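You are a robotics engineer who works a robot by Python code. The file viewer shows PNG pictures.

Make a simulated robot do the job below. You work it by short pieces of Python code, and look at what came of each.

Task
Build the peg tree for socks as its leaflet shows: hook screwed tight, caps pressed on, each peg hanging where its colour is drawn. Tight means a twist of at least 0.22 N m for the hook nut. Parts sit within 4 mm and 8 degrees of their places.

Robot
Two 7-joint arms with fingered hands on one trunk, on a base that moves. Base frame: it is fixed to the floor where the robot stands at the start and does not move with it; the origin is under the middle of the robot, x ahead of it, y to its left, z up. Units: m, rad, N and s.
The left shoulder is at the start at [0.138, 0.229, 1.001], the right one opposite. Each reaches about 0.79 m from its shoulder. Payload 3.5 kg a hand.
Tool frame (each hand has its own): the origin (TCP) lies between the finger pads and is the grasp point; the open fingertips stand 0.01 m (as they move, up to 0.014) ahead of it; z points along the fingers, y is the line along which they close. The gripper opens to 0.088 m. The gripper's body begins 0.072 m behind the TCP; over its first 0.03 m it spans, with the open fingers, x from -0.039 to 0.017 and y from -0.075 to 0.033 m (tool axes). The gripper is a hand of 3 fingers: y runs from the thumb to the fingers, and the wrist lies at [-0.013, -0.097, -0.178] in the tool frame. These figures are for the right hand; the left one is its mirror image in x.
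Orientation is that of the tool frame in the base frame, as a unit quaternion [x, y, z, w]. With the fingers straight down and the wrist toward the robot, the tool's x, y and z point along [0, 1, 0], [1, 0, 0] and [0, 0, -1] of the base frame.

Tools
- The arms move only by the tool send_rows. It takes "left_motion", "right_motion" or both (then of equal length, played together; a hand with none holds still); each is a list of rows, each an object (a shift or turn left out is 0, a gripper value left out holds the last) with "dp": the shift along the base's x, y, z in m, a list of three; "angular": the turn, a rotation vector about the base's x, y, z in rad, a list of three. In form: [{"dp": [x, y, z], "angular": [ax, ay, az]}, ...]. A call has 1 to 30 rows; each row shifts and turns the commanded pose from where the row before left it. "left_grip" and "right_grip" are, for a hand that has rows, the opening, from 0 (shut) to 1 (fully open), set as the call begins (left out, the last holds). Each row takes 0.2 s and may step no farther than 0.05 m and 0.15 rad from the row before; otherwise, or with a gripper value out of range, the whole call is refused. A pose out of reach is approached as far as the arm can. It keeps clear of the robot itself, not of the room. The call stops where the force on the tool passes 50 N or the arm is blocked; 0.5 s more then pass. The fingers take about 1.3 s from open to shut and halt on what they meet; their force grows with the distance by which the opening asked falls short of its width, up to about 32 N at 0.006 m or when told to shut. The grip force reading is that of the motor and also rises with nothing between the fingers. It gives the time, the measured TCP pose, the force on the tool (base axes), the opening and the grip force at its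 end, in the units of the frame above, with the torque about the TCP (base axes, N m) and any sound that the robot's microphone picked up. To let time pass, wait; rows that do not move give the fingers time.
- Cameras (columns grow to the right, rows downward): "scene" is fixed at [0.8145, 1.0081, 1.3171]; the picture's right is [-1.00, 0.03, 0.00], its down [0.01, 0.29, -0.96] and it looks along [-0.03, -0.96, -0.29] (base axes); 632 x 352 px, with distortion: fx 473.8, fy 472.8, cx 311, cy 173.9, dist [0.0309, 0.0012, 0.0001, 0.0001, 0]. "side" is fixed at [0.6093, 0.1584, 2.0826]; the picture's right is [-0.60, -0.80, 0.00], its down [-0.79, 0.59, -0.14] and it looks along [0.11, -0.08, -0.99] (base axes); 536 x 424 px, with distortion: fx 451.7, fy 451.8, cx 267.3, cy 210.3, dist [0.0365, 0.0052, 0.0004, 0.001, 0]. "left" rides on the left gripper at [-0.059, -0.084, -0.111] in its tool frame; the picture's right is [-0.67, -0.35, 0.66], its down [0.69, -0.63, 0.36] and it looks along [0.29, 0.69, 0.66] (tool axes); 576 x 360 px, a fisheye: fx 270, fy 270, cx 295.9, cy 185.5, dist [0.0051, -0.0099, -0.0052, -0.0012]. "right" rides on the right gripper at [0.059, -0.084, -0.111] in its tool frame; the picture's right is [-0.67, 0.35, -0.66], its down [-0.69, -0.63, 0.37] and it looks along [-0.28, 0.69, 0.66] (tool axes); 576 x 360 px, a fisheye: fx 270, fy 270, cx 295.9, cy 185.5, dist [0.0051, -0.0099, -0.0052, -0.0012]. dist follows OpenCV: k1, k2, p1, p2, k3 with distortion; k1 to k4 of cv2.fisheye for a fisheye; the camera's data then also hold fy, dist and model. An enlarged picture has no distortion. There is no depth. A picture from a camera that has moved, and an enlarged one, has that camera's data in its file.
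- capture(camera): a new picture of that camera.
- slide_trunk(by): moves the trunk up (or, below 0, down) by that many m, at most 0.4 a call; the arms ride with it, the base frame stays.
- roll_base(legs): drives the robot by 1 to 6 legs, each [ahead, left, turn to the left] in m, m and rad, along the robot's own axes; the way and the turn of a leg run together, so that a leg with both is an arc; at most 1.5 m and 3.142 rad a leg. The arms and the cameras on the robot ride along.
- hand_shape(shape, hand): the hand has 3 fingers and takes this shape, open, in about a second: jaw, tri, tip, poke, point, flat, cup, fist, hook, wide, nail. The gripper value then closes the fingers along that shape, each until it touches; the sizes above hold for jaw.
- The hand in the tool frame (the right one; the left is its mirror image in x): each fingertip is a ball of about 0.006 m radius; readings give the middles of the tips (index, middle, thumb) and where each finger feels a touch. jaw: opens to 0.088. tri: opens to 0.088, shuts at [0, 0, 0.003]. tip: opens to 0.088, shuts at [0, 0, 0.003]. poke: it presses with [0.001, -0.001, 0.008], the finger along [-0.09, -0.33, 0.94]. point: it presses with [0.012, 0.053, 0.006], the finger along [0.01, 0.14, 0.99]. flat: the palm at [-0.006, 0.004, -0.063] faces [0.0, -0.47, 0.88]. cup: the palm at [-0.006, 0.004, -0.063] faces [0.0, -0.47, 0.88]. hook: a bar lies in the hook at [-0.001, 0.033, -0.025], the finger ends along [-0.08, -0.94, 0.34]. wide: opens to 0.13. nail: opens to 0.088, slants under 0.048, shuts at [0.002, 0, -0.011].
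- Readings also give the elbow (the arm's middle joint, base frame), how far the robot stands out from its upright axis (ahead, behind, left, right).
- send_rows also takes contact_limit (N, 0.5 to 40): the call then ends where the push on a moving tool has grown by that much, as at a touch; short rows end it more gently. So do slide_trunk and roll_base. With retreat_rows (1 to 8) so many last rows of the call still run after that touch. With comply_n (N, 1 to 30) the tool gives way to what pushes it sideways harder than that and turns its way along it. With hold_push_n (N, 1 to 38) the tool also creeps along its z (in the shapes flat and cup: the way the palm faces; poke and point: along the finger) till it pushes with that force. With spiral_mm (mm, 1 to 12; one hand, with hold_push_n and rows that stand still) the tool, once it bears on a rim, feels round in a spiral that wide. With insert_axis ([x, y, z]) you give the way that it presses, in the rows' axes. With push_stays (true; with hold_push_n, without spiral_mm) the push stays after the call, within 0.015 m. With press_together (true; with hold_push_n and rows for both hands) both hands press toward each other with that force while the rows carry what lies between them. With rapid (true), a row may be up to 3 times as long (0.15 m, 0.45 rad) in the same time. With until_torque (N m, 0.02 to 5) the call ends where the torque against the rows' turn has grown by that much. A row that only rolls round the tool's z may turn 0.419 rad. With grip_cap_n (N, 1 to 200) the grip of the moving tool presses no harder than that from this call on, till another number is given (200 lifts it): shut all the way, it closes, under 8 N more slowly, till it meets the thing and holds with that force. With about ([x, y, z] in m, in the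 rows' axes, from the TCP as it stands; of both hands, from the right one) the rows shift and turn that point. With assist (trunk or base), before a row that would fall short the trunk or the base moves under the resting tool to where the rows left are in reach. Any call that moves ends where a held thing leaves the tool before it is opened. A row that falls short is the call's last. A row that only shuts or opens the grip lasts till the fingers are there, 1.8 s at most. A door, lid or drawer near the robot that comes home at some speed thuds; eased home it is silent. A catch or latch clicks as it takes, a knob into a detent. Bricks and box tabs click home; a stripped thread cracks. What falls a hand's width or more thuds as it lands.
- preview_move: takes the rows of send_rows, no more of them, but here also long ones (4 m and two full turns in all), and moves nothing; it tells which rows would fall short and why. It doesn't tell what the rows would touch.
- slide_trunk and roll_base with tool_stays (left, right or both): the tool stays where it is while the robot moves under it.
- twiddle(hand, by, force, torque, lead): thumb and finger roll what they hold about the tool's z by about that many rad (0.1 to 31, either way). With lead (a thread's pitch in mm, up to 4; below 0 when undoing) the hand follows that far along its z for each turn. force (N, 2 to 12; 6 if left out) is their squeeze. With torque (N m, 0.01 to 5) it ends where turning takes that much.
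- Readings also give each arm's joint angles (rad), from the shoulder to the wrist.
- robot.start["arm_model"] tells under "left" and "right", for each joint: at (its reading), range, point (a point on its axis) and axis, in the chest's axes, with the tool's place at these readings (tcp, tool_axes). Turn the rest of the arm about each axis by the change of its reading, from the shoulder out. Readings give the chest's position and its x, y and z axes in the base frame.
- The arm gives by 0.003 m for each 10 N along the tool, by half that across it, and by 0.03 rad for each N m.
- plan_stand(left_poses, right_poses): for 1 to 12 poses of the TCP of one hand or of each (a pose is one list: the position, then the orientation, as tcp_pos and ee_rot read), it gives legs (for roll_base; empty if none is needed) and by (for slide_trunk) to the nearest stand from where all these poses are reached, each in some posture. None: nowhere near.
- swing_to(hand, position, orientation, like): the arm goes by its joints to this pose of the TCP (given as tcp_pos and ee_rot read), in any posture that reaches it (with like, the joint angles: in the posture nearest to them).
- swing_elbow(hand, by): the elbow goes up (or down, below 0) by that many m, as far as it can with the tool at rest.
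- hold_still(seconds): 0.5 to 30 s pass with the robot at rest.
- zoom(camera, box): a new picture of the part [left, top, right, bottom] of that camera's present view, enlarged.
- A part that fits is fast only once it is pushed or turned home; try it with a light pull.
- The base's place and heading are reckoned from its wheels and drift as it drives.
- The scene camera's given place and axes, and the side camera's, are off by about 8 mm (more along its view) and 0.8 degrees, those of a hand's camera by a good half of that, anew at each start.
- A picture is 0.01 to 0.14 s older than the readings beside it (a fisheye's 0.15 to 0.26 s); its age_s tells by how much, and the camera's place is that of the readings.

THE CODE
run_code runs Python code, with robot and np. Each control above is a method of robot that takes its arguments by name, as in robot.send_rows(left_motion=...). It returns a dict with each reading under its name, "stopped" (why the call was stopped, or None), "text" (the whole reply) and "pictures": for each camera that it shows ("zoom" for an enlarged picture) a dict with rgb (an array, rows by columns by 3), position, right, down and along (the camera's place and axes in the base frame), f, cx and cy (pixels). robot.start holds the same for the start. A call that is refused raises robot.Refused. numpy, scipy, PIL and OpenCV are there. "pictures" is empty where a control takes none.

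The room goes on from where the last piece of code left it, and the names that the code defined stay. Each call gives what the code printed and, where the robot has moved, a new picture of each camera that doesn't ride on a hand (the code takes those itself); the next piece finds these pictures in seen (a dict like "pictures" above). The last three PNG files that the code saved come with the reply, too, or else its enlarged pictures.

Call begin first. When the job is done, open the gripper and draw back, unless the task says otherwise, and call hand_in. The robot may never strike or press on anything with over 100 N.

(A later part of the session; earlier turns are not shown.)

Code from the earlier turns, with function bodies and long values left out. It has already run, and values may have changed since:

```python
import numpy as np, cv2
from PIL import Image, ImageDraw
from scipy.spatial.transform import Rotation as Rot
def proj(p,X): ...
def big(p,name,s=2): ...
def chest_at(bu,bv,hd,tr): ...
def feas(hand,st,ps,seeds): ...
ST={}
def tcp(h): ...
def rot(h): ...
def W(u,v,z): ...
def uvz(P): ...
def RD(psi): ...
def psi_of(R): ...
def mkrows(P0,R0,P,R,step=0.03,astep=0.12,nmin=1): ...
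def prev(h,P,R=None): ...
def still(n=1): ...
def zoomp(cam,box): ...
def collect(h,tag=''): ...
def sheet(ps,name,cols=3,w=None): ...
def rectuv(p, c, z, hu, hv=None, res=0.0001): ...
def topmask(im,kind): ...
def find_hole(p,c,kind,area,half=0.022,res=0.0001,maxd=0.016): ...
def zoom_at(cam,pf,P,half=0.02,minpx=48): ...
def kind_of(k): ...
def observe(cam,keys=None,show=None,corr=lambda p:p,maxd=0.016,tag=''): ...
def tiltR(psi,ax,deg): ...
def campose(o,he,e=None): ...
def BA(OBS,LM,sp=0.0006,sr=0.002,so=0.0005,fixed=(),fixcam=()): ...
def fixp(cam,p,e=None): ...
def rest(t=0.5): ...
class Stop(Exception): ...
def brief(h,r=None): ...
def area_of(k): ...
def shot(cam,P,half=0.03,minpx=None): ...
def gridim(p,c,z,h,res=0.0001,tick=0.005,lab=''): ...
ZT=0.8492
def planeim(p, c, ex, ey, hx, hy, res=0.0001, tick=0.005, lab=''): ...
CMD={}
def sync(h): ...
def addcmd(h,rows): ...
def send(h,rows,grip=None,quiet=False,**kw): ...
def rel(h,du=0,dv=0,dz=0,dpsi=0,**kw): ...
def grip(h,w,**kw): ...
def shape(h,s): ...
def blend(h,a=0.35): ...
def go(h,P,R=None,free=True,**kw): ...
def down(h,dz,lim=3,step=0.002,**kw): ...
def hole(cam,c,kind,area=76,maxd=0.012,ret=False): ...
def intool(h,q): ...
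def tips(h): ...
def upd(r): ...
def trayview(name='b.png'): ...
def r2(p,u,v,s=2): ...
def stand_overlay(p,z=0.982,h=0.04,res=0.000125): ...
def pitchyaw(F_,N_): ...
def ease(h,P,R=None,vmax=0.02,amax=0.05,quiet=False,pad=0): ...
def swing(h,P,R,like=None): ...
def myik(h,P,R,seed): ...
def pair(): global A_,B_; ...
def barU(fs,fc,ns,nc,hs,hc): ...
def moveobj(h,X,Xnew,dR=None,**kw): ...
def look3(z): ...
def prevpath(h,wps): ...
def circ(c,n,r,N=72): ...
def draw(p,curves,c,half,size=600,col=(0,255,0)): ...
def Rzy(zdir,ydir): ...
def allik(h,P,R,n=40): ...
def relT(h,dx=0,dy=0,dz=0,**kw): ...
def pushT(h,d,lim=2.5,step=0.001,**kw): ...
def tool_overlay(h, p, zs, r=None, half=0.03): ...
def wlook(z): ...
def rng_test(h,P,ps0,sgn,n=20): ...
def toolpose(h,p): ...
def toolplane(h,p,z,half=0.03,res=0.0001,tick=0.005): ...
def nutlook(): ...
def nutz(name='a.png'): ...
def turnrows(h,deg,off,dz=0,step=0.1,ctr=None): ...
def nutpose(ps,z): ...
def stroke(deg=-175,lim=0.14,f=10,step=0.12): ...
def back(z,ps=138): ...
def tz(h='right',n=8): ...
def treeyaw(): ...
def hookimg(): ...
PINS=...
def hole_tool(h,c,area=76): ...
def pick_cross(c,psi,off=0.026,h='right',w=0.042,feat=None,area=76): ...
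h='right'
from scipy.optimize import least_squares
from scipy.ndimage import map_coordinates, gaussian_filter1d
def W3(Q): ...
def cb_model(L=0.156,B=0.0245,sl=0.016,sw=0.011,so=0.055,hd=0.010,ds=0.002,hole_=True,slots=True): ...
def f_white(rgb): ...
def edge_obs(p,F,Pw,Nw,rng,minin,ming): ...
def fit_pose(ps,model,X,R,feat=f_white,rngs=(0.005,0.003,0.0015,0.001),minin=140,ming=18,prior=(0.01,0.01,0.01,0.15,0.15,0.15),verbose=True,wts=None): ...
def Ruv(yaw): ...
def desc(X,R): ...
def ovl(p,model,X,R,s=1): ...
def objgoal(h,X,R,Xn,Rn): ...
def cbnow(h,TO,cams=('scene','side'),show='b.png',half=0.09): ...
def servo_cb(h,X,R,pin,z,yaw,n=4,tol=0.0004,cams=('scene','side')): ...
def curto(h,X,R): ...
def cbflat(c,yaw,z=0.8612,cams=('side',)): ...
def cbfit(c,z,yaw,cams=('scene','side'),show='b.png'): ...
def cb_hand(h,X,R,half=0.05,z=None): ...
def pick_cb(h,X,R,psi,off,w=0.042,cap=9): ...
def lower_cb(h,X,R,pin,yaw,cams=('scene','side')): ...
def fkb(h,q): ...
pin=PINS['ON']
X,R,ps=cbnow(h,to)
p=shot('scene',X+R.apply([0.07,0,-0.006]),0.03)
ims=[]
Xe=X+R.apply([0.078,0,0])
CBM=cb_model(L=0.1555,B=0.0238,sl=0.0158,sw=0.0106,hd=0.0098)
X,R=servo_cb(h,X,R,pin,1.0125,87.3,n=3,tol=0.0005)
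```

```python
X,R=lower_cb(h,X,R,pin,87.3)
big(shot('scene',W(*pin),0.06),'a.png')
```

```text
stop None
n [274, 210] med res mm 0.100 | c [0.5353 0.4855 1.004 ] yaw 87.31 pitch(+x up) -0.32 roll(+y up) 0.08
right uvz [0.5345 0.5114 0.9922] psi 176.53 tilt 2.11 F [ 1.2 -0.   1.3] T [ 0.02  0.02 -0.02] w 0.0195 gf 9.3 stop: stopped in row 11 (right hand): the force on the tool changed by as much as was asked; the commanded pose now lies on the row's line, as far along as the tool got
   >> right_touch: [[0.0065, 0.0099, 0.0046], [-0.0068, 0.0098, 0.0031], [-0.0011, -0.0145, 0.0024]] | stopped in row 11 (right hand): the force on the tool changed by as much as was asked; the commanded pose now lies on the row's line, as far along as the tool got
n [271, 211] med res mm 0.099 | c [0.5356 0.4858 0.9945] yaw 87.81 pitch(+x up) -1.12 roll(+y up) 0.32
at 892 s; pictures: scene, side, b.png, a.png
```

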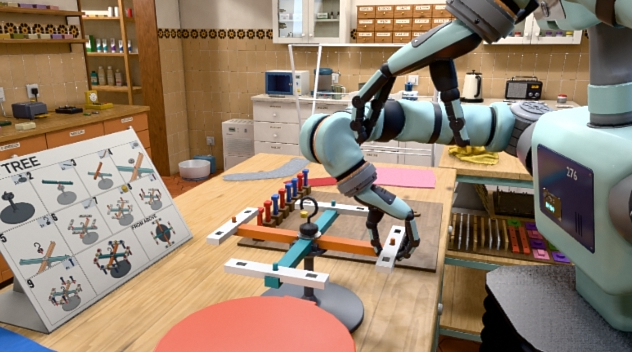

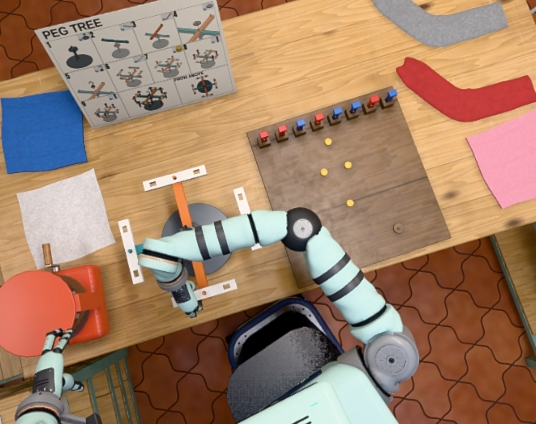

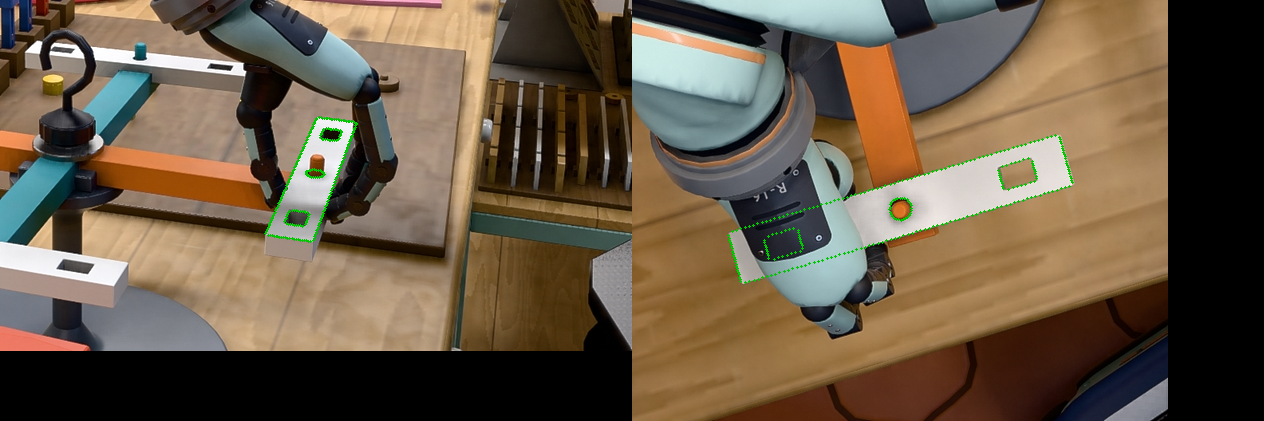

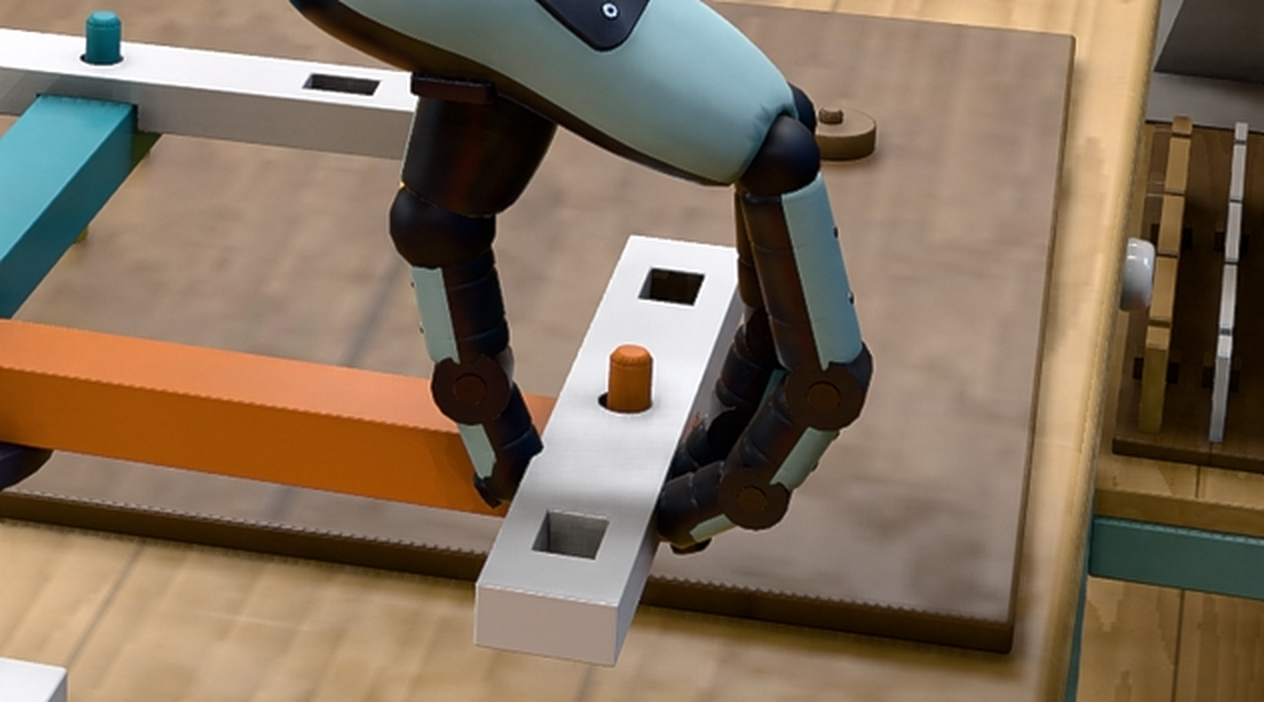

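```python
grip(h,0.042,quiet=True);rest()
rel(h,dv=0.002,dz=0.03,step=0.006,quiet=True);rel(h,dz=0.05,quiet=True)
go(h,W(0.56,0.15,1.06),RD(170),quiet=True);go(h,W(0.60,0.05,1.0),RD(150),quiet=True);rest()
XB={}
for k,yw in(('TL',-2.7),('TR',-2.7),('OF',87.3),('ON',87.3)):
    print(k,end=' ');XB[k]=cbfit(PINS[k],0.994,yw,show=None)
pair()
big(zoomp('scene',[75,185,165,235]),'a.png')
```

```text
TL n [278, 285] med res mm 0.090 | c [0.6857 0.622  0.9941] yaw -2.28 pitch(+x up) -0.13 roll(+y up) -0.40
TR n [257, 290] med res mm 0.093 | c [0.672  0.3338 0.9945] yaw -1.05 pitch(+x up) -0.12 roll(+y up) -0.87
OF n [276, 284] med res mm 0.064 | c [0.8229 0.4705 0.994 ] yaw 87.60 pitch(+x up) -0.08 roll(+y up) -0.25
ON n [284, 290] med res mm 0.099 | c [0.5356 0.4854 0.9943] yaw 87.70 pitch(+x up) -0.10 roll(+y up) -0.07
at 902 s; pictures: scene, side, b.png, c.png, a.png
```

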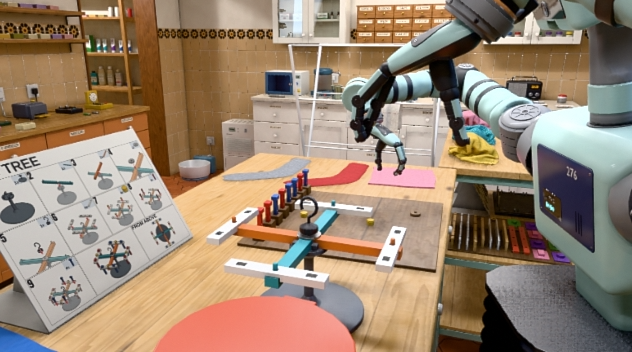

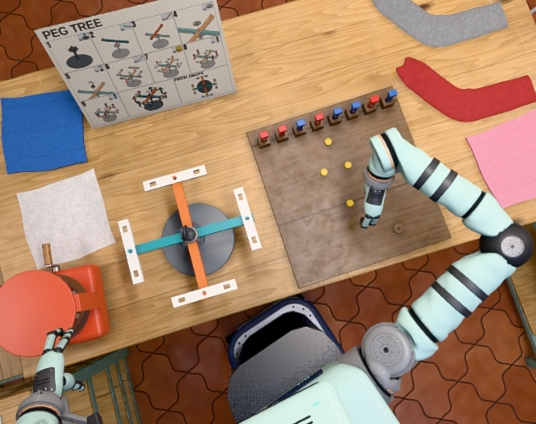

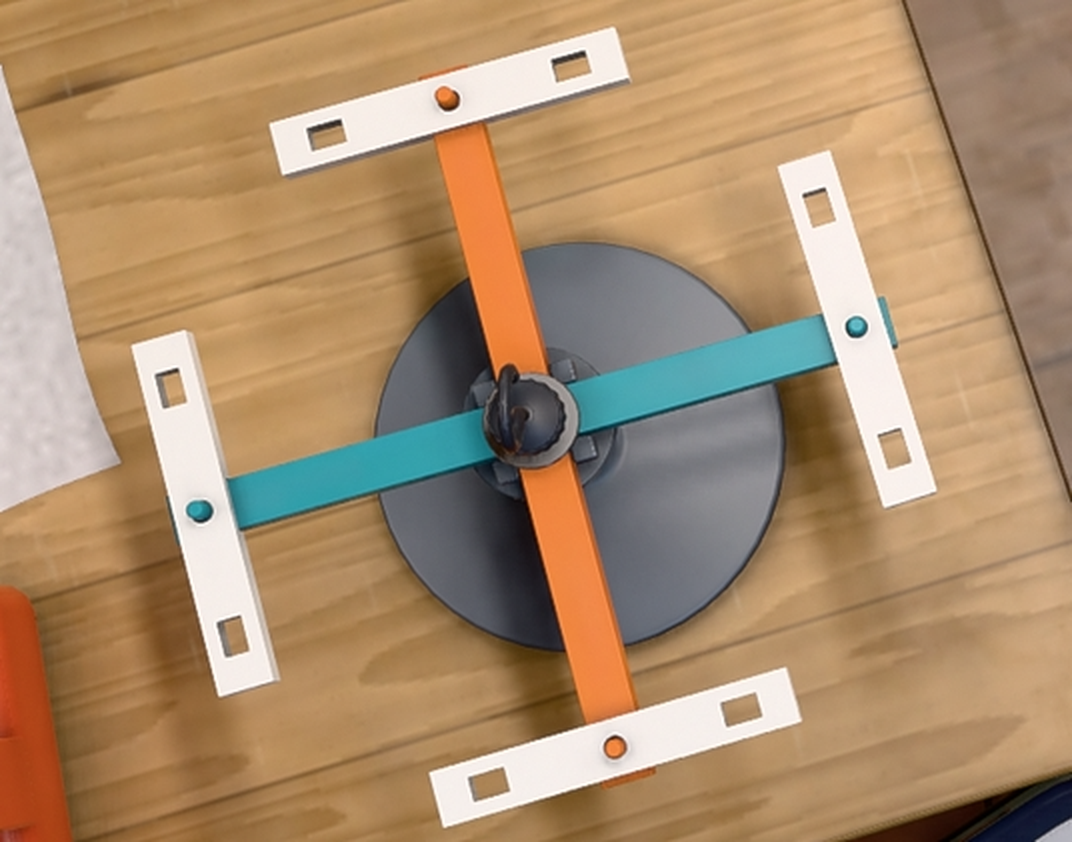

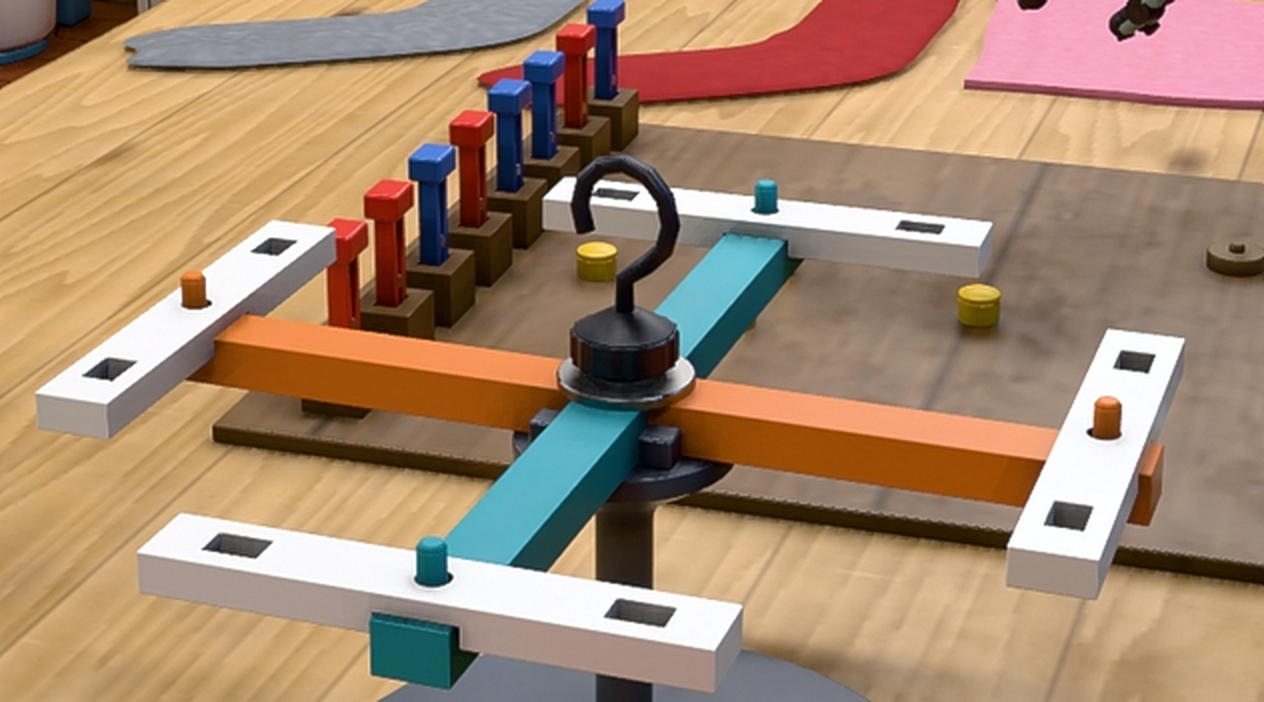

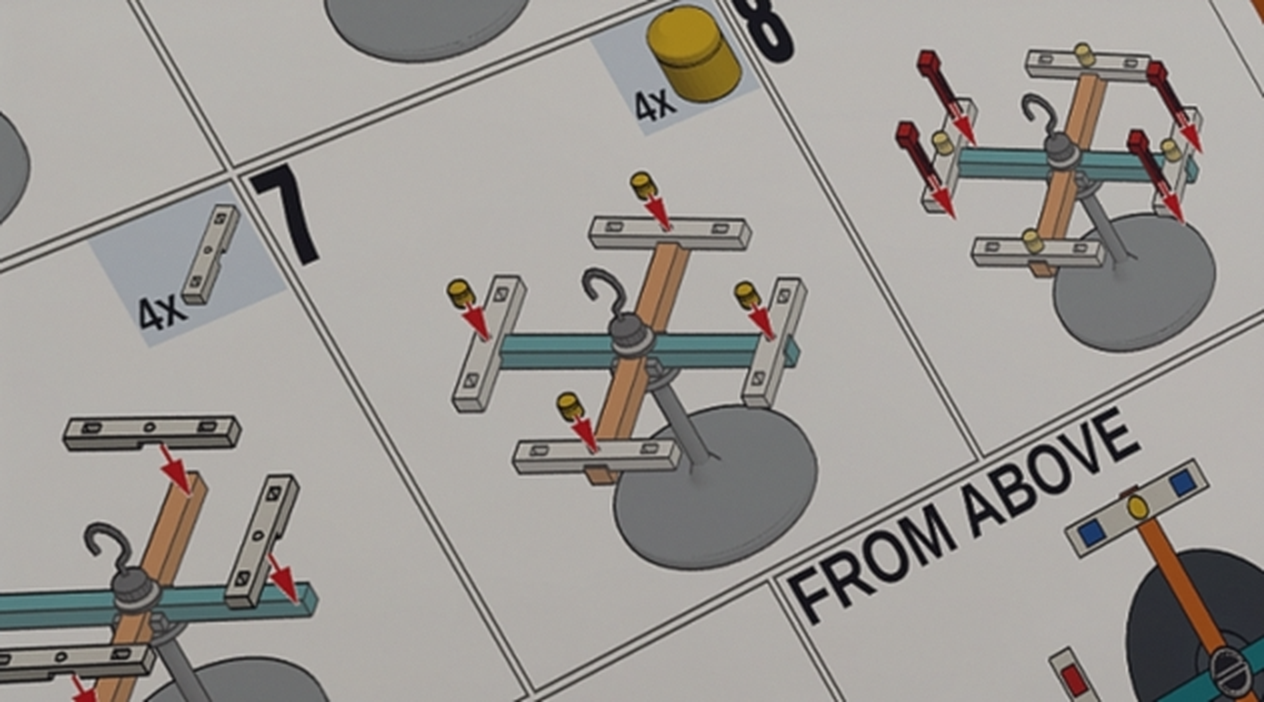

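```python
CAPS={'c1':(0.8217,0.0525),'c2':(0.7417,0.0228),'c3':(0.7437,0.0923),'c4':(0.6399,0.0543)}
c=CAPS['c4']
go(h,W(c[0],c[1],0.95),RD(177),quiet=True);go(h,W(c[0],c[1],0.888),RD(177),step=0.02,quiet=True);rest()
print(np.round(ST['right_joint angles'],2))
Xc=W(c[0],c[1],0.856)
pr=shot(h,Xc,0.018);psc=shot('scene',Xc,0.02)
d=uvz(psc['position'])-uvz(Xc);d[2]=0;d/=np.linalg.norm(d)
d2=uvz(pr['position'])-uvz(Xc);d2[2]=0;d2/=np.linalg.norm(d2)
sheet([pr,planeim(psc,uvz(Xc),[-d[1],d[0],0],[0,0,1],0.014,0.014,res=0.00005,tick=0.002),gridim(pr,c,0.862,0.014,res=0.00005,tick=0.002),gridim(pr,c,0.8492,0.014,res=0.00005,tick=0.002)],'a.png',cols=2)
```

```text
[ 1.31  1.51 -1.37  1.64 -1.8   2.18 -0.08]
at 905 s; pictures: scene, side, a.png
```

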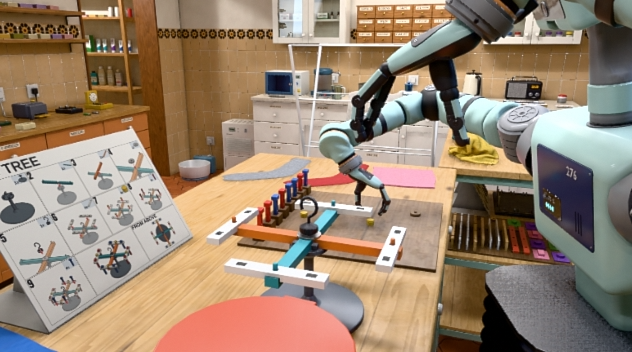

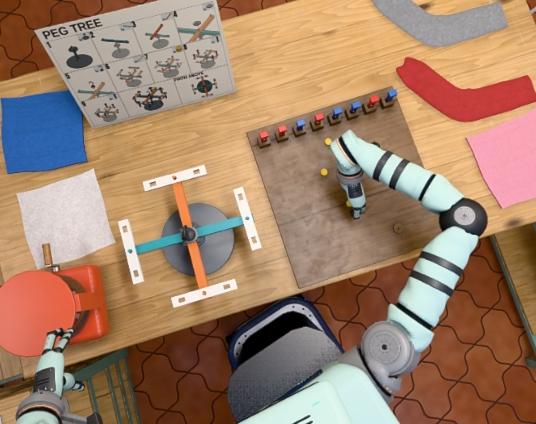

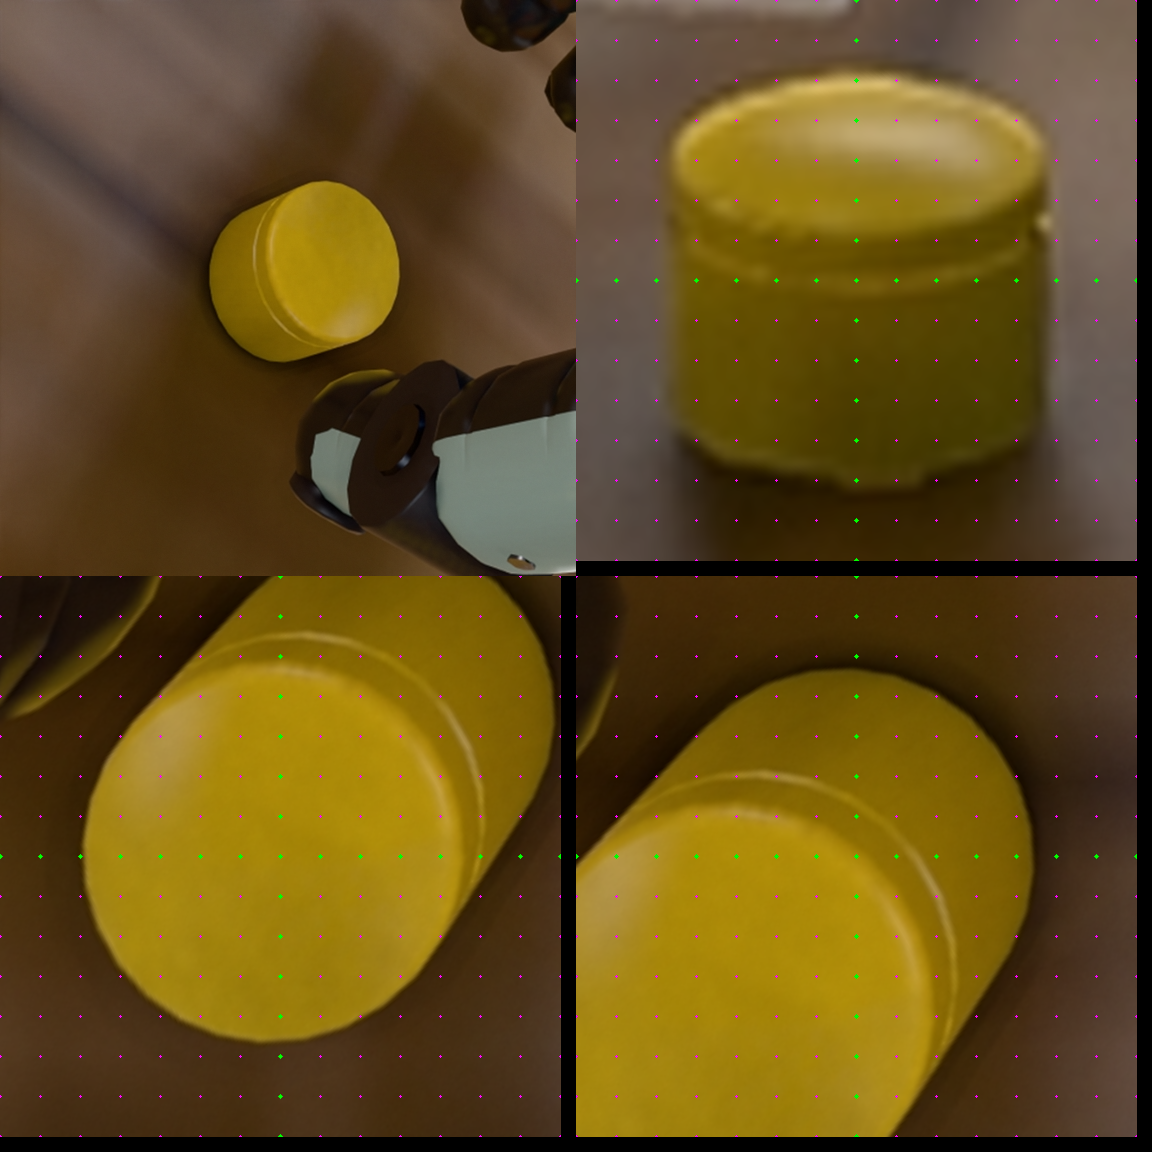

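```python
def f_yel(rgb):
    a=np.asarray(rgb,float);return 255*np.clip((a[...,1]-a[...,2])/(a[...,0]+20),0,1)
def cyl_model(r=0.0095,H=0.0128,rt=0.0094,N=40):
    def m(p,X,R):
        d=R.inv().apply(p['position']-X);a0=np.arctan2(d[1],d[0]);P=[];Nn=[];T=[]
        for a in np.linspace(-np.pi/2,np.pi/2,N):
            for sg,rr,z in((0,r,0.0002),(np.pi,rt,H)):
                b=a0+a+sg;n=np.array([np.cos(b),np.sin(b),0]);P.append(rr*n+[0,0,z]);Nn.append(n);T.append([-n[1],n[0],0])
        for s in(1,-1):
            b=a0+s*np.arccos(min(1,r/max(np.hypot(d[0],d[1]),r)));n=np.array([np.cos(b),np.sin(b),0])
            for z in np.linspace(0.001,H-0.001,14): P.append(r*n+[0,0,z]);Nn.append(n);T.append([0,0,1])
        return np.array(P),np.array(Nn),np.array(T)
    return m
def edge_obs2(p,F,Pw,Nw,Tw,rng,minin,ming,dark):
    a=proj(p,Pw);tg=proj(p,Pw+1e-4*Tw)-a;tg/=np.linalg.norm(tg,axis=1)[:,None];nn=np.c_[-tg[:,1],tg[:,0]]
    nn*=np.sign(((proj(p,Pw+1e-4*Nw)-a)*nn).sum(1))[:,None]
    sc=np.linalg.norm(Pw-p['position'],axis=1)/p['f']
    t=np.linspace(-rng-0.0008,rng+0.0008,int((2*rng+0.0016)/0.0001)+1)
    uv=a[:,None,:]+(t[None,:]/sc[:,None])[...,None]*nn[:,None,:]
    H,Wd=F.shape;ok=((uv[...,0]>1)&(uv[...,0]<Wd-2)&(uv[...,1]>1)&(uv[...,1]<H-2)).all(1)
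    I=map_coordinates(F,[uv[...,1],uv[...,0]],order=1,mode='nearest')
    G=-gaussian_filter1d(I,2.0,axis=1,order=1);G[:,:7]=0;G[:,-7:]=0
    k=(G*np.clip(np.roll(I,6,axis=1)/minin,0,1.1)**4).argmax(1);ii=np.arange(len(Pw));k=np.clip(k,7,len(t)-8)
    ok&=(I[ii,k-6]>minin)&(I[ii,k-6]-I[ii,k+6]>ming)&(k>7)&(k<len(t)-8)
    if dark:
        L=np.asarray(p['rgb']).max(2).astype(float);o=uv[ii,k+7];ok&=map_coordinates(L,[o[:,1],o[:,0]],order=1,mode='nearest')>dark
    return uv[ii,k],nn,sc*1000,ok
def fit2(ps,mf,X,R,feat,minin,ming,prior,rngs=(0.004,0.002,0.001,0.0008),dark=0,verbose=True):
    X=np.array(X,float);X0=X.copy();R0=R;Fs=[feat(p['rgb']) for p in ps]
    for rng in rngs:
        obs=[]
        for p,F in zip(ps,Fs):
            P,N_,T=mf(p,X,R);uvo,nn,sc,ok=edge_obs2(p,F,X+R.apply(P),R.apply(N_),R.apply(T),rng,minin,ming,dark)
            obs.append((p,P[ok],uvo[ok],nn[ok],sc[ok]))
        def res(x):
            Xn=X0+x[:3];Rn=R0*Rot.from_rotvec(x[3:]);o=[]
            for p,pp,uvo,nn,sc in obs:
                if len(pp): o.append(((proj(p,Xn+Rn.apply(pp))-uvo)*nn).sum(1)*sc)
            return np.concatenate(o+[0.2*x/np.array(prior)])
        n_=sum(len(o[1]) for o in obs)
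        def loss(z):
            o=np.empty((3,len(z)));o[0]=np.log1p(z);o[1]=1/(1+z);o[2]=-1/(1+z)**2;o[0,n_:]=z[n_:];o[1,n_:]=1;o[2,n_:]=0;return o
        s=least_squares(res,np.r_[X-X0,(R0.inv()*R).as_rotvec()],loss=loss,f_scale=max(0.2,rng*250),x_scale=[.001]*3+[.01]*3)
        X=X0+s.x[:3];R=R0*Rot.from_rotvec(s.x[3:])
    if verbose: print('n',[len(o[1]) for o in obs],'res %.2f'%np.median(np.abs(s.fun)),end=' | ')
    return X,R
def ovl2(p,mf,X,R,s=1): return ovl(p,mf(p,X,R),X,R,s)
CAPM=cyl_model()
def tiltuv(R): z=uvz(R.apply([0,0,1]));return np.round(np.degrees(z[:2]),1)
def capfit(ps,X,R=None,prior=(0.01,0.01,0.01,0.1,0.1,1e-3),dark=0):
    X,R=fit2(ps,CAPM,X,Ruv(0) if R is None else R,f_yel,120,22,prior,dark=dark);print('cap bottom',np.round(uvz(X),4),'lean',tiltuv(R));return X,R
X,R=capfit([pr],W(c[0],c[1],ZT),prior=(0.01,0.01,1e-4,1e-3,1e-3,1e-3))
X2,R2=capfit([pr],W(c[0],c[1],ZT))
X3,R3=capfit([pr,psc],W(c[0],c[1],ZT))
sheet([ovl2(pr,CAPM,X,R),ovl2(psc,CAPM,X3,R3),Image.fromarray(f_yel(pr['rgb']).astype(np.uint8))],'a.png',cols=2)
Pp,Rp=toolpose(h,pr);print(Rp.inv().apply(X-Pp))
```

```text
n [108] res 0.10 | cap bottom [0.6399 0.0548 0.8492] lean [-0. -0.]
n [108] res 0.09 | cap bottom [0.6401 0.0547 0.8496] lean [-0.4  0. ]
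n [108, 79] res 0.11 | cap bottom [0.6398 0.0551 0.8492] lean [ 1.  -2.2]
[0.0011 0.001  0.0428]
at 905 s; pictures: a.png
```

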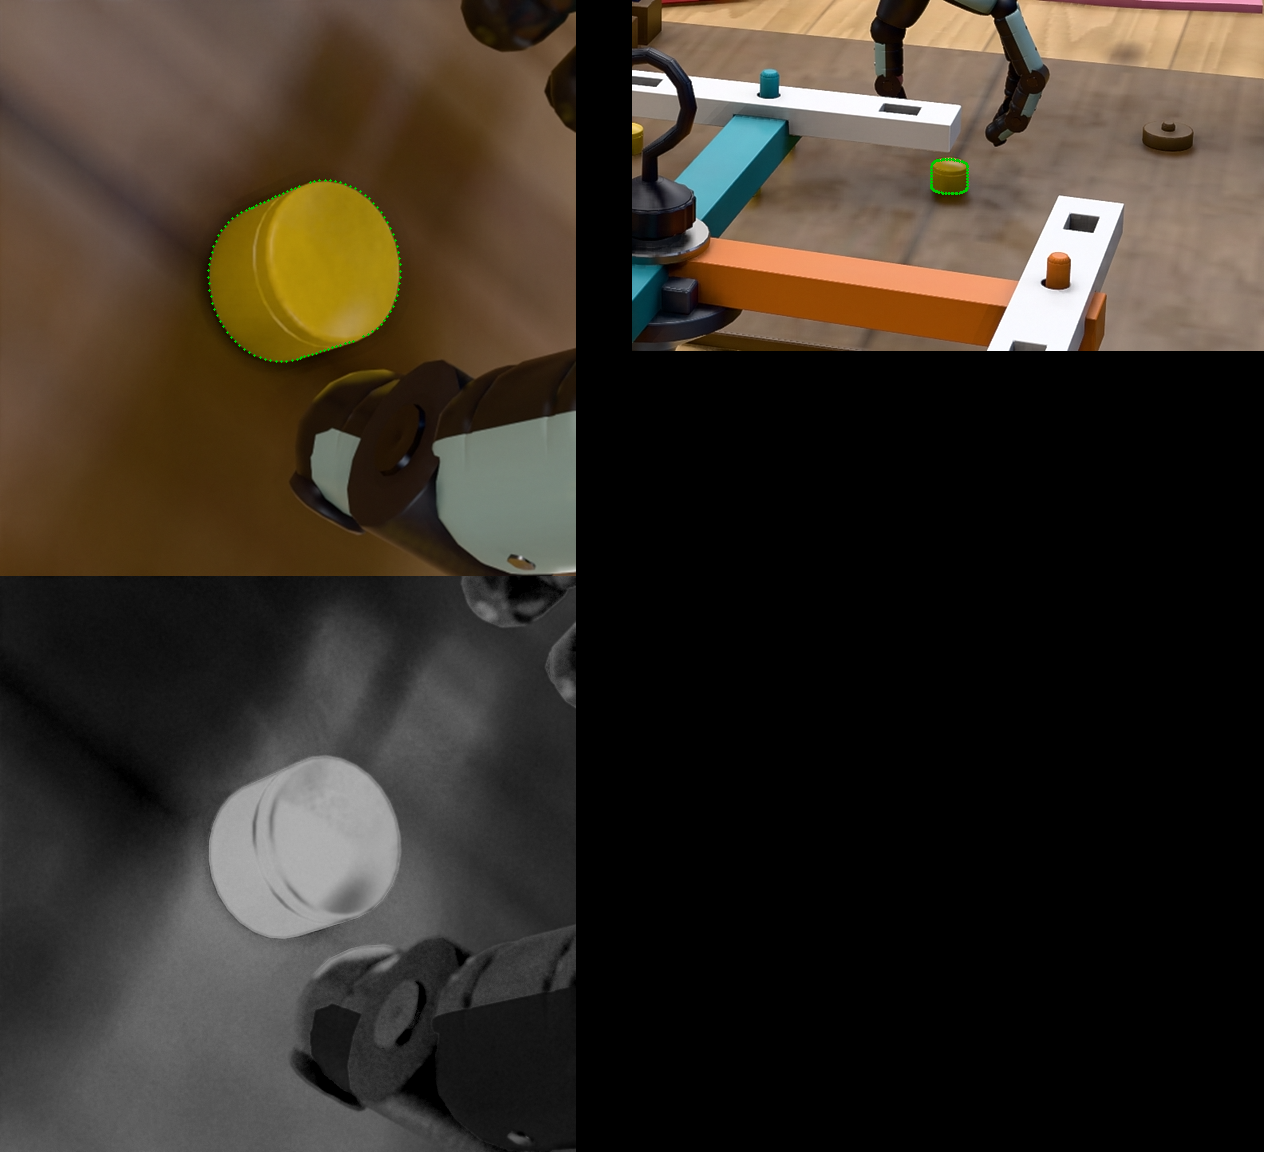

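```python
def cap_tool(h,Xg,flat=True,half=0.018,R=None):
    p=shot(h,Xg+W(0,0,0.006),half)
    X,R=capfit([p],Xg,R,prior=(0.01,0.01,0.002,1e-3,1e-3,1e-3) if flat else (0.01,0.01,0.003,0.1,0.1,1e-3),dark=0 if flat else 45)
    Pp,Rp=toolpose(h,p);t=Rp.inv().apply(X-Pp);print('   in tool',np.round(t,4));return t,X,R,p
def pick_cap(h,c,psi,w=0.036,cap=6,y0=-0.002):
    Rt=RD(psi)
    if np.linalg.norm(uvz(CMD[h][0])[:2]-c)>0.005: go(h,W(c[0],c[1],0.95),Rt,quiet=True)
    go(h,W(c[0],c[1],0.885),Rt,step=0.02,grip=w/0.088,quiet=True);rest()
    t,X,R,p=cap_tool(h,W(c[0],c[1],ZT));ovl2(p,CAPM,X,R).save('a.png')
    if np.hypot(t[0],t[1])>0.006: raise Stop('moved')
    relT(h,dx=t[0],dy=t[1]-y0,dz=0.008,quiet=True,step=0.005)
    down(h,uvz(CMD[h][0])[2]-0.857,2.0,0.001,quiet=True);rest();brief(h)
    if uvz(tcp(h))[2]>0.8625: raise Stop('early contact')
    rel(h,dz=0.001,quiet=True,pad=2);rest()
    t,X,R,p=cap_tool(h,X);ovl2(p,CAPM,X,R).save('a.png')
    if np.hypot(t[0],t[1]-y0)>0.004: raise Stop('off centre')
    if np.hypot(t[0],t[1]-y0)>0.001: relT(h,dx=t[0],dy=t[1]-y0,quiet=True,pad=2)
    send(h,still(1),grip=0,grip_cap_n=cap,quiet=True);rest();tips(h)
    P,Rt=CMD[h];ease(h,P+W(0,0,0.03),Rt,vmax=0.008,quiet=True);rest();tips(h)
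    t,X,R,p=cap_tool(h,tcp(h)+rot(h).apply([0,y0,t[2]]),flat=False);return t,X,R,p
t,X,R,p=pick_cap(h,np.array(c),177)
sheet([ovl2(p,CAPM,X,R),shot('scene',X,0.02)],'b.png',cols=2)
```

```text
n [104] res 0.09 | cap bottom [0.6399 0.0543 0.8491] lean [-0. -0.]
   in tool [0.0019 0.0008 0.0392]
right uvz [0.6373 0.0524 0.8595] psi 176.95 tilt 0.26 F [-0.2 -1.2  1.5] T [-0.02  0.05 -0.02] w 0.0359 gf 0.0 stop: None
n [103] res 0.01 | cap bottom [0.6392 0.0543 0.8485] lean [-0. -0.]
   in tool [-0.0022 -0.002   0.0132]
   tips [[0.0076, 0.0088, 0.0035], [-0.0069, 0.0109, 0.0037], [0.0001, -0.0143, 0.0023]] touch [[0.0057, 0.0056, 0.0031], [-0.0046, 0.0064, 0.0032], [0.0002, -0.0102, 0.0007]] w 0.0117 gf 4.7
   tips [[0.0083, 0.0084, 0.0037], [-0.0062, 0.0101, 0.0023], [0.0001, -0.0143, 0.0023]] touch [[0.0052, 0.0057, 0.0017], [-0.0038, 0.0068, 0.0028], [0.0004, -0.0098, 0.001]] w 0.0118 gf 5.9
n [36] res 0.02 | cap bottom [0.6372 0.0561 0.8787] lean [-1.1 -0.2]
   in tool [-0.0006 -0.0009  0.0136]
at 918 s; pictures: scene, side, a.png, b.png
```

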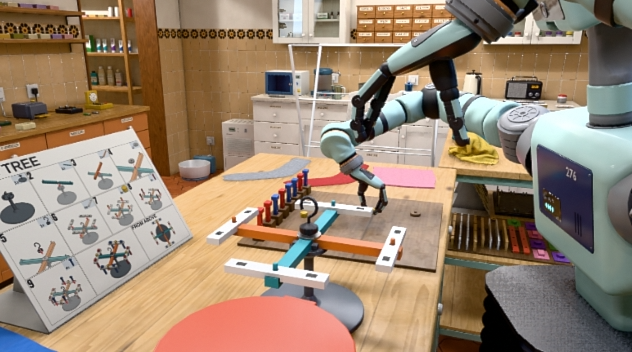

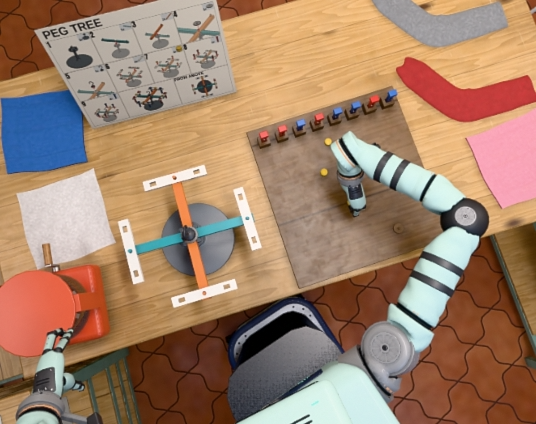

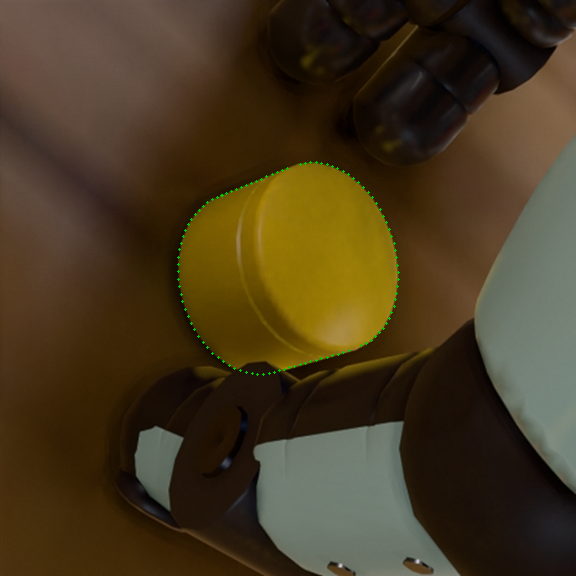

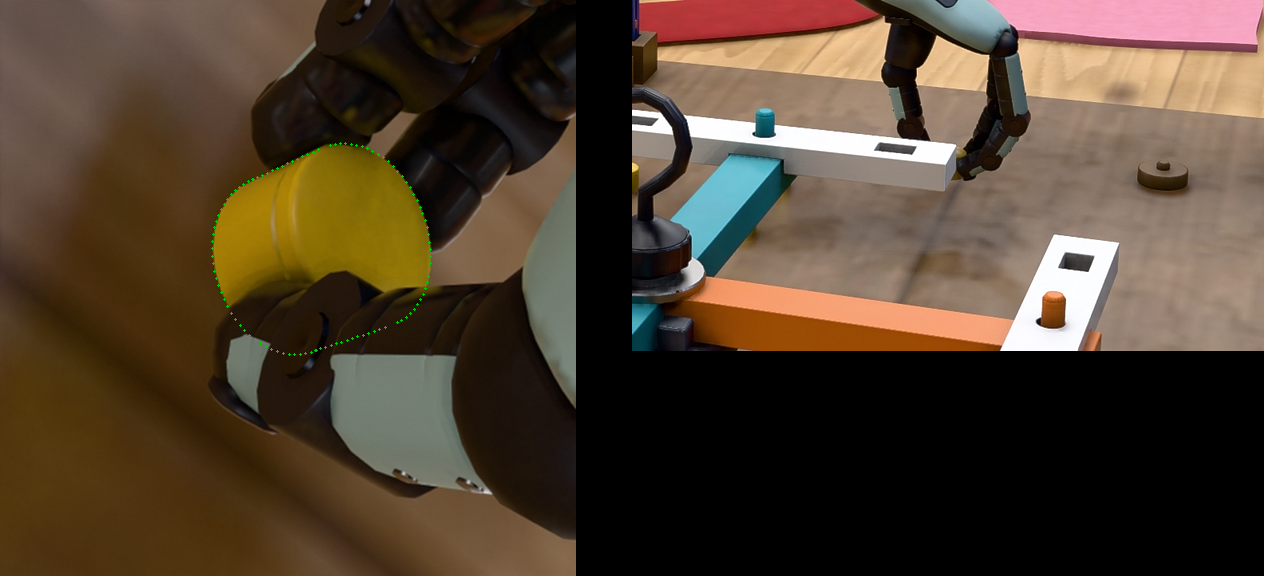

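```python
def recam(p,Xa,Ra,Xb,Rb):
    dR=Rb*Ra.inv();q=dict(p);q['position']=Xb+dR.apply(np.array(p['position'])-Xa)
    for k in('right','down','along'): q[k]=dR.apply(np.array(p[k]))
    return q
def hand_ref(h,k,ctr=None,half=0.06):
    # hand picture whose camera pose is tied to crossbar k
    Xb,Rb=XB[k];p=shot(h,(Xb if ctr is None else ctr),half)
    Xa,Ra=fit_pose([p],CBM,Xb,Rb,minin=110,ming=15,prior=(0.01,0.01,0.005,0.003,0.003,0.02));print('cam shift',np.round(uvz(Xb-Xa),4))
    return p,(Xa,Ra,Xb,Rb)
def cap_now(h,k,tc,show='b.png'):
    P,Rt=CMD[h];Xg=P+Rt.apply(tc)
    p0,corr=hand_ref(h,k,ctr=XB[k][0]+rot(h).apply([0.025,0,0]))
    pr=recam(shot(h,Xg,0.022),*corr);psc=shot('scene',Xg,0.02)
    X,R=capfit([pr,psc],Xg,prior=(0.01,0.01,0.01,0.05,0.05,1e-3),dark=45)
    print('   cap - pin',np.round(uvz(X)-PINS[k],4))
    if show:
        d=uvz(psc['position'])-PINS[k];d[2]=0;d/=np.linalg.norm(d)
        sheet([ovl(p0,CBM,*corr[:2]),ovl2(pr,CAPM,X,R),planeim(psc,PINS[k]+[0,0,0.005],[-d[1],d[0],0],[0,0,1],0.028,0.028,res=0.0001,tick=0.005),ovl2(psc,CAPM,X,R,1).crop((216,76,416,276)).resize((576,576),Image.LANCZOS)],show,cols=2)
    return X,R
tc=np.array([-0.0003,-0.0015,0.0125]);k='ON';pin=PINS[k];Rt=RD(177)
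Pg=W(pin[0],pin[1],1.013)-Rt.apply(tc)
wps=[(W(0.58,0.15,1.05),Rt),(Pg+W(0,0,0.03),Rt),(Pg,Rt)]
print(prevpath(h,wps))
for P,R_ in wps: ease(h,P,R_,vmax=0.035,quiet=True)
rest();X,R=cap_now(h,k,tc)
```

```text
every row is in reach
n [240] med res mm 0.041 | cam shift [-0.0015 -0.0019 -0.0006]
n [30, 47] res 0.08 | cap bottom [0.5351 0.4848 1.0144] lean [-2.1 -0.5]
   cap - pin [ 0.0001 -0.      0.0104]
at 927 s; pictures: scene, side, b.png
```

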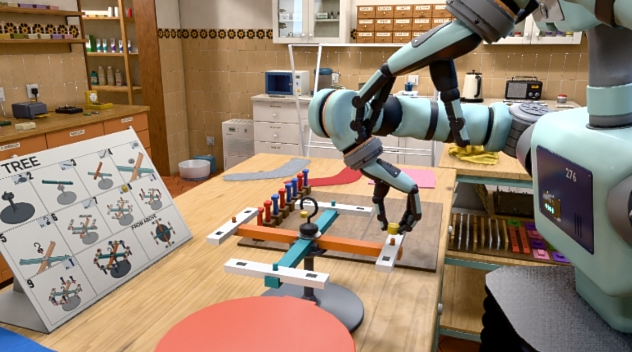

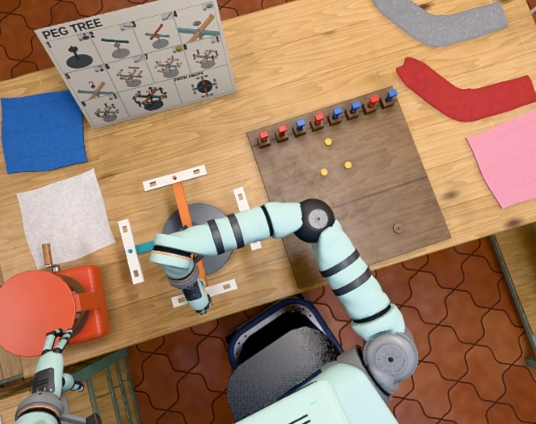

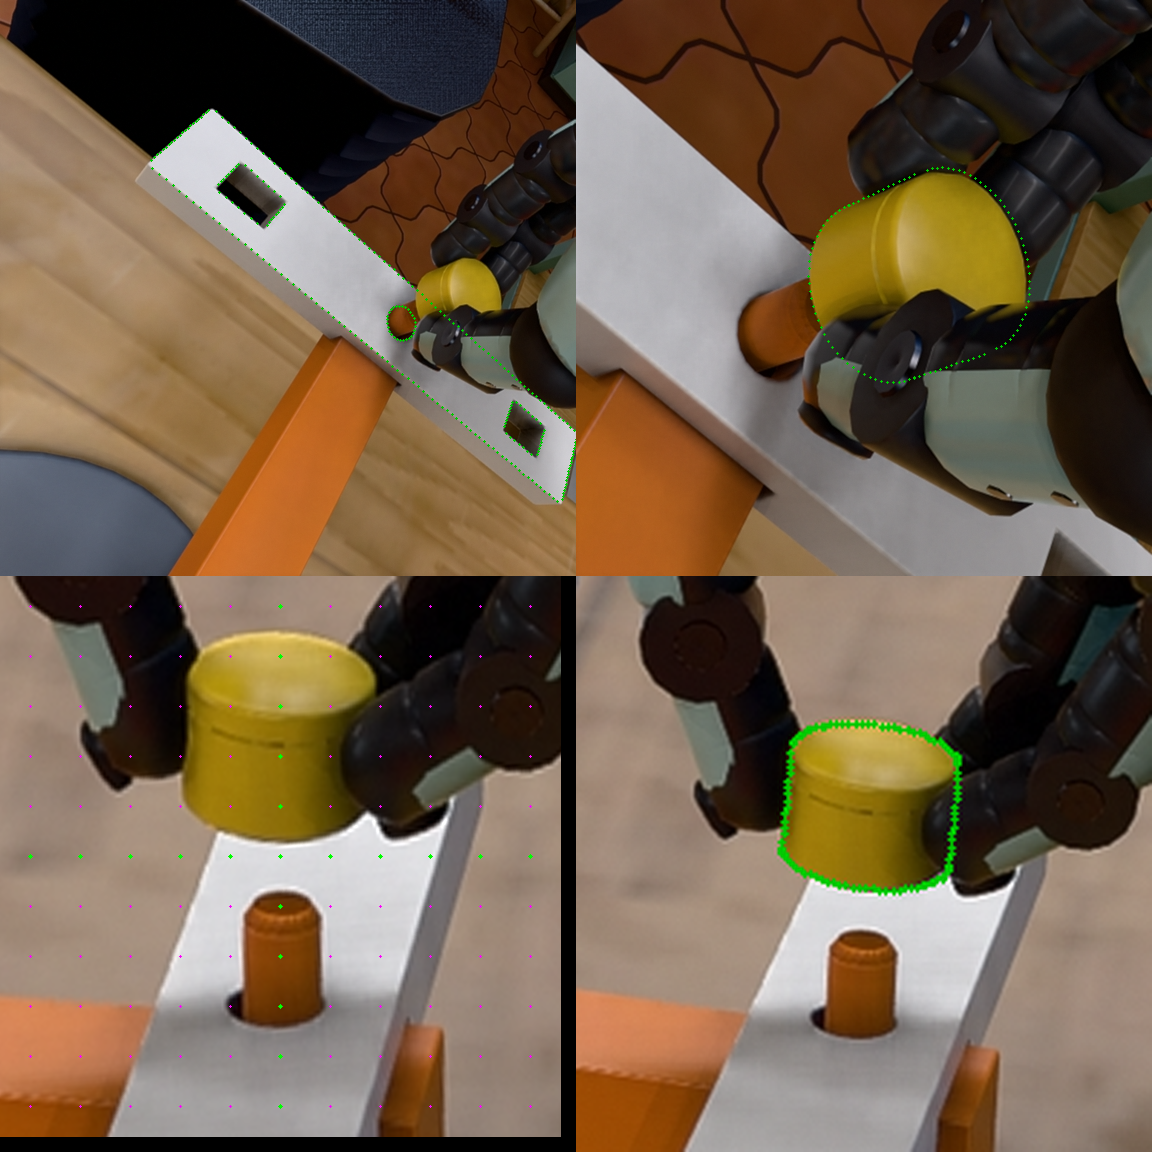

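```python
def captc(h,X): P,Rt=CMD[h];return Rt.inv().apply(X-P)
tc=captc(h,X)
down(h,0.008,2.0,0.001,quiet=True);rest();X,R=cap_now(h,k,tc,show=None)
e=uvz(X)-pin
if np.hypot(e[0],e[1])>0.0007:
    tc=captc(h,X);rel(h,du=-e[0],dv=-e[1],quiet=True,pad=2);rest();X,R=cap_now(h,k,tc,show=None);e=uvz(X)-pin
assert np.hypot(e[0],e[1])<0.0012
tc=captc(h,X)
r=down(h,uvz(X)[2]-0.9935,2.5,0.001);rest();X,R=cap_now(h,k,tc)
```

```text
n [227] med res mm 0.013 | cam shift [-0.0006 -0.0015  0.0006]
n [25, 48] res 0.10 | cap bottom [0.535  0.4842 1.0064] lean [-3.7  0.4]
   cap - pin [-0.     -0.0006  0.0024]
right uvz [0.5333 0.4854 1.0065] psi 177.11 tilt 0.36 F [-0.6 -0.9  0.6] T [ 0.03 -0.01 -0.01] w 0.0098 gf 4.3 stop: None
   >> right_touch: [[0.0041, 0.0051, 0.0031], [-0.0047, 0.0067, 0.0036], [-0.0013, -0.011, 0.003]]
n [205] med res mm 0.026 | cam shift [ 0.     -0.0008  0.0008]
n [16, 38] res 0.04 | cap bottom [0.5345 0.4852 0.9948] lean [-1.1 -0.6]
   cap - pin [-0.0005  0.0004 -0.0092]
at 933 s; pictures: scene, side, b.png
```

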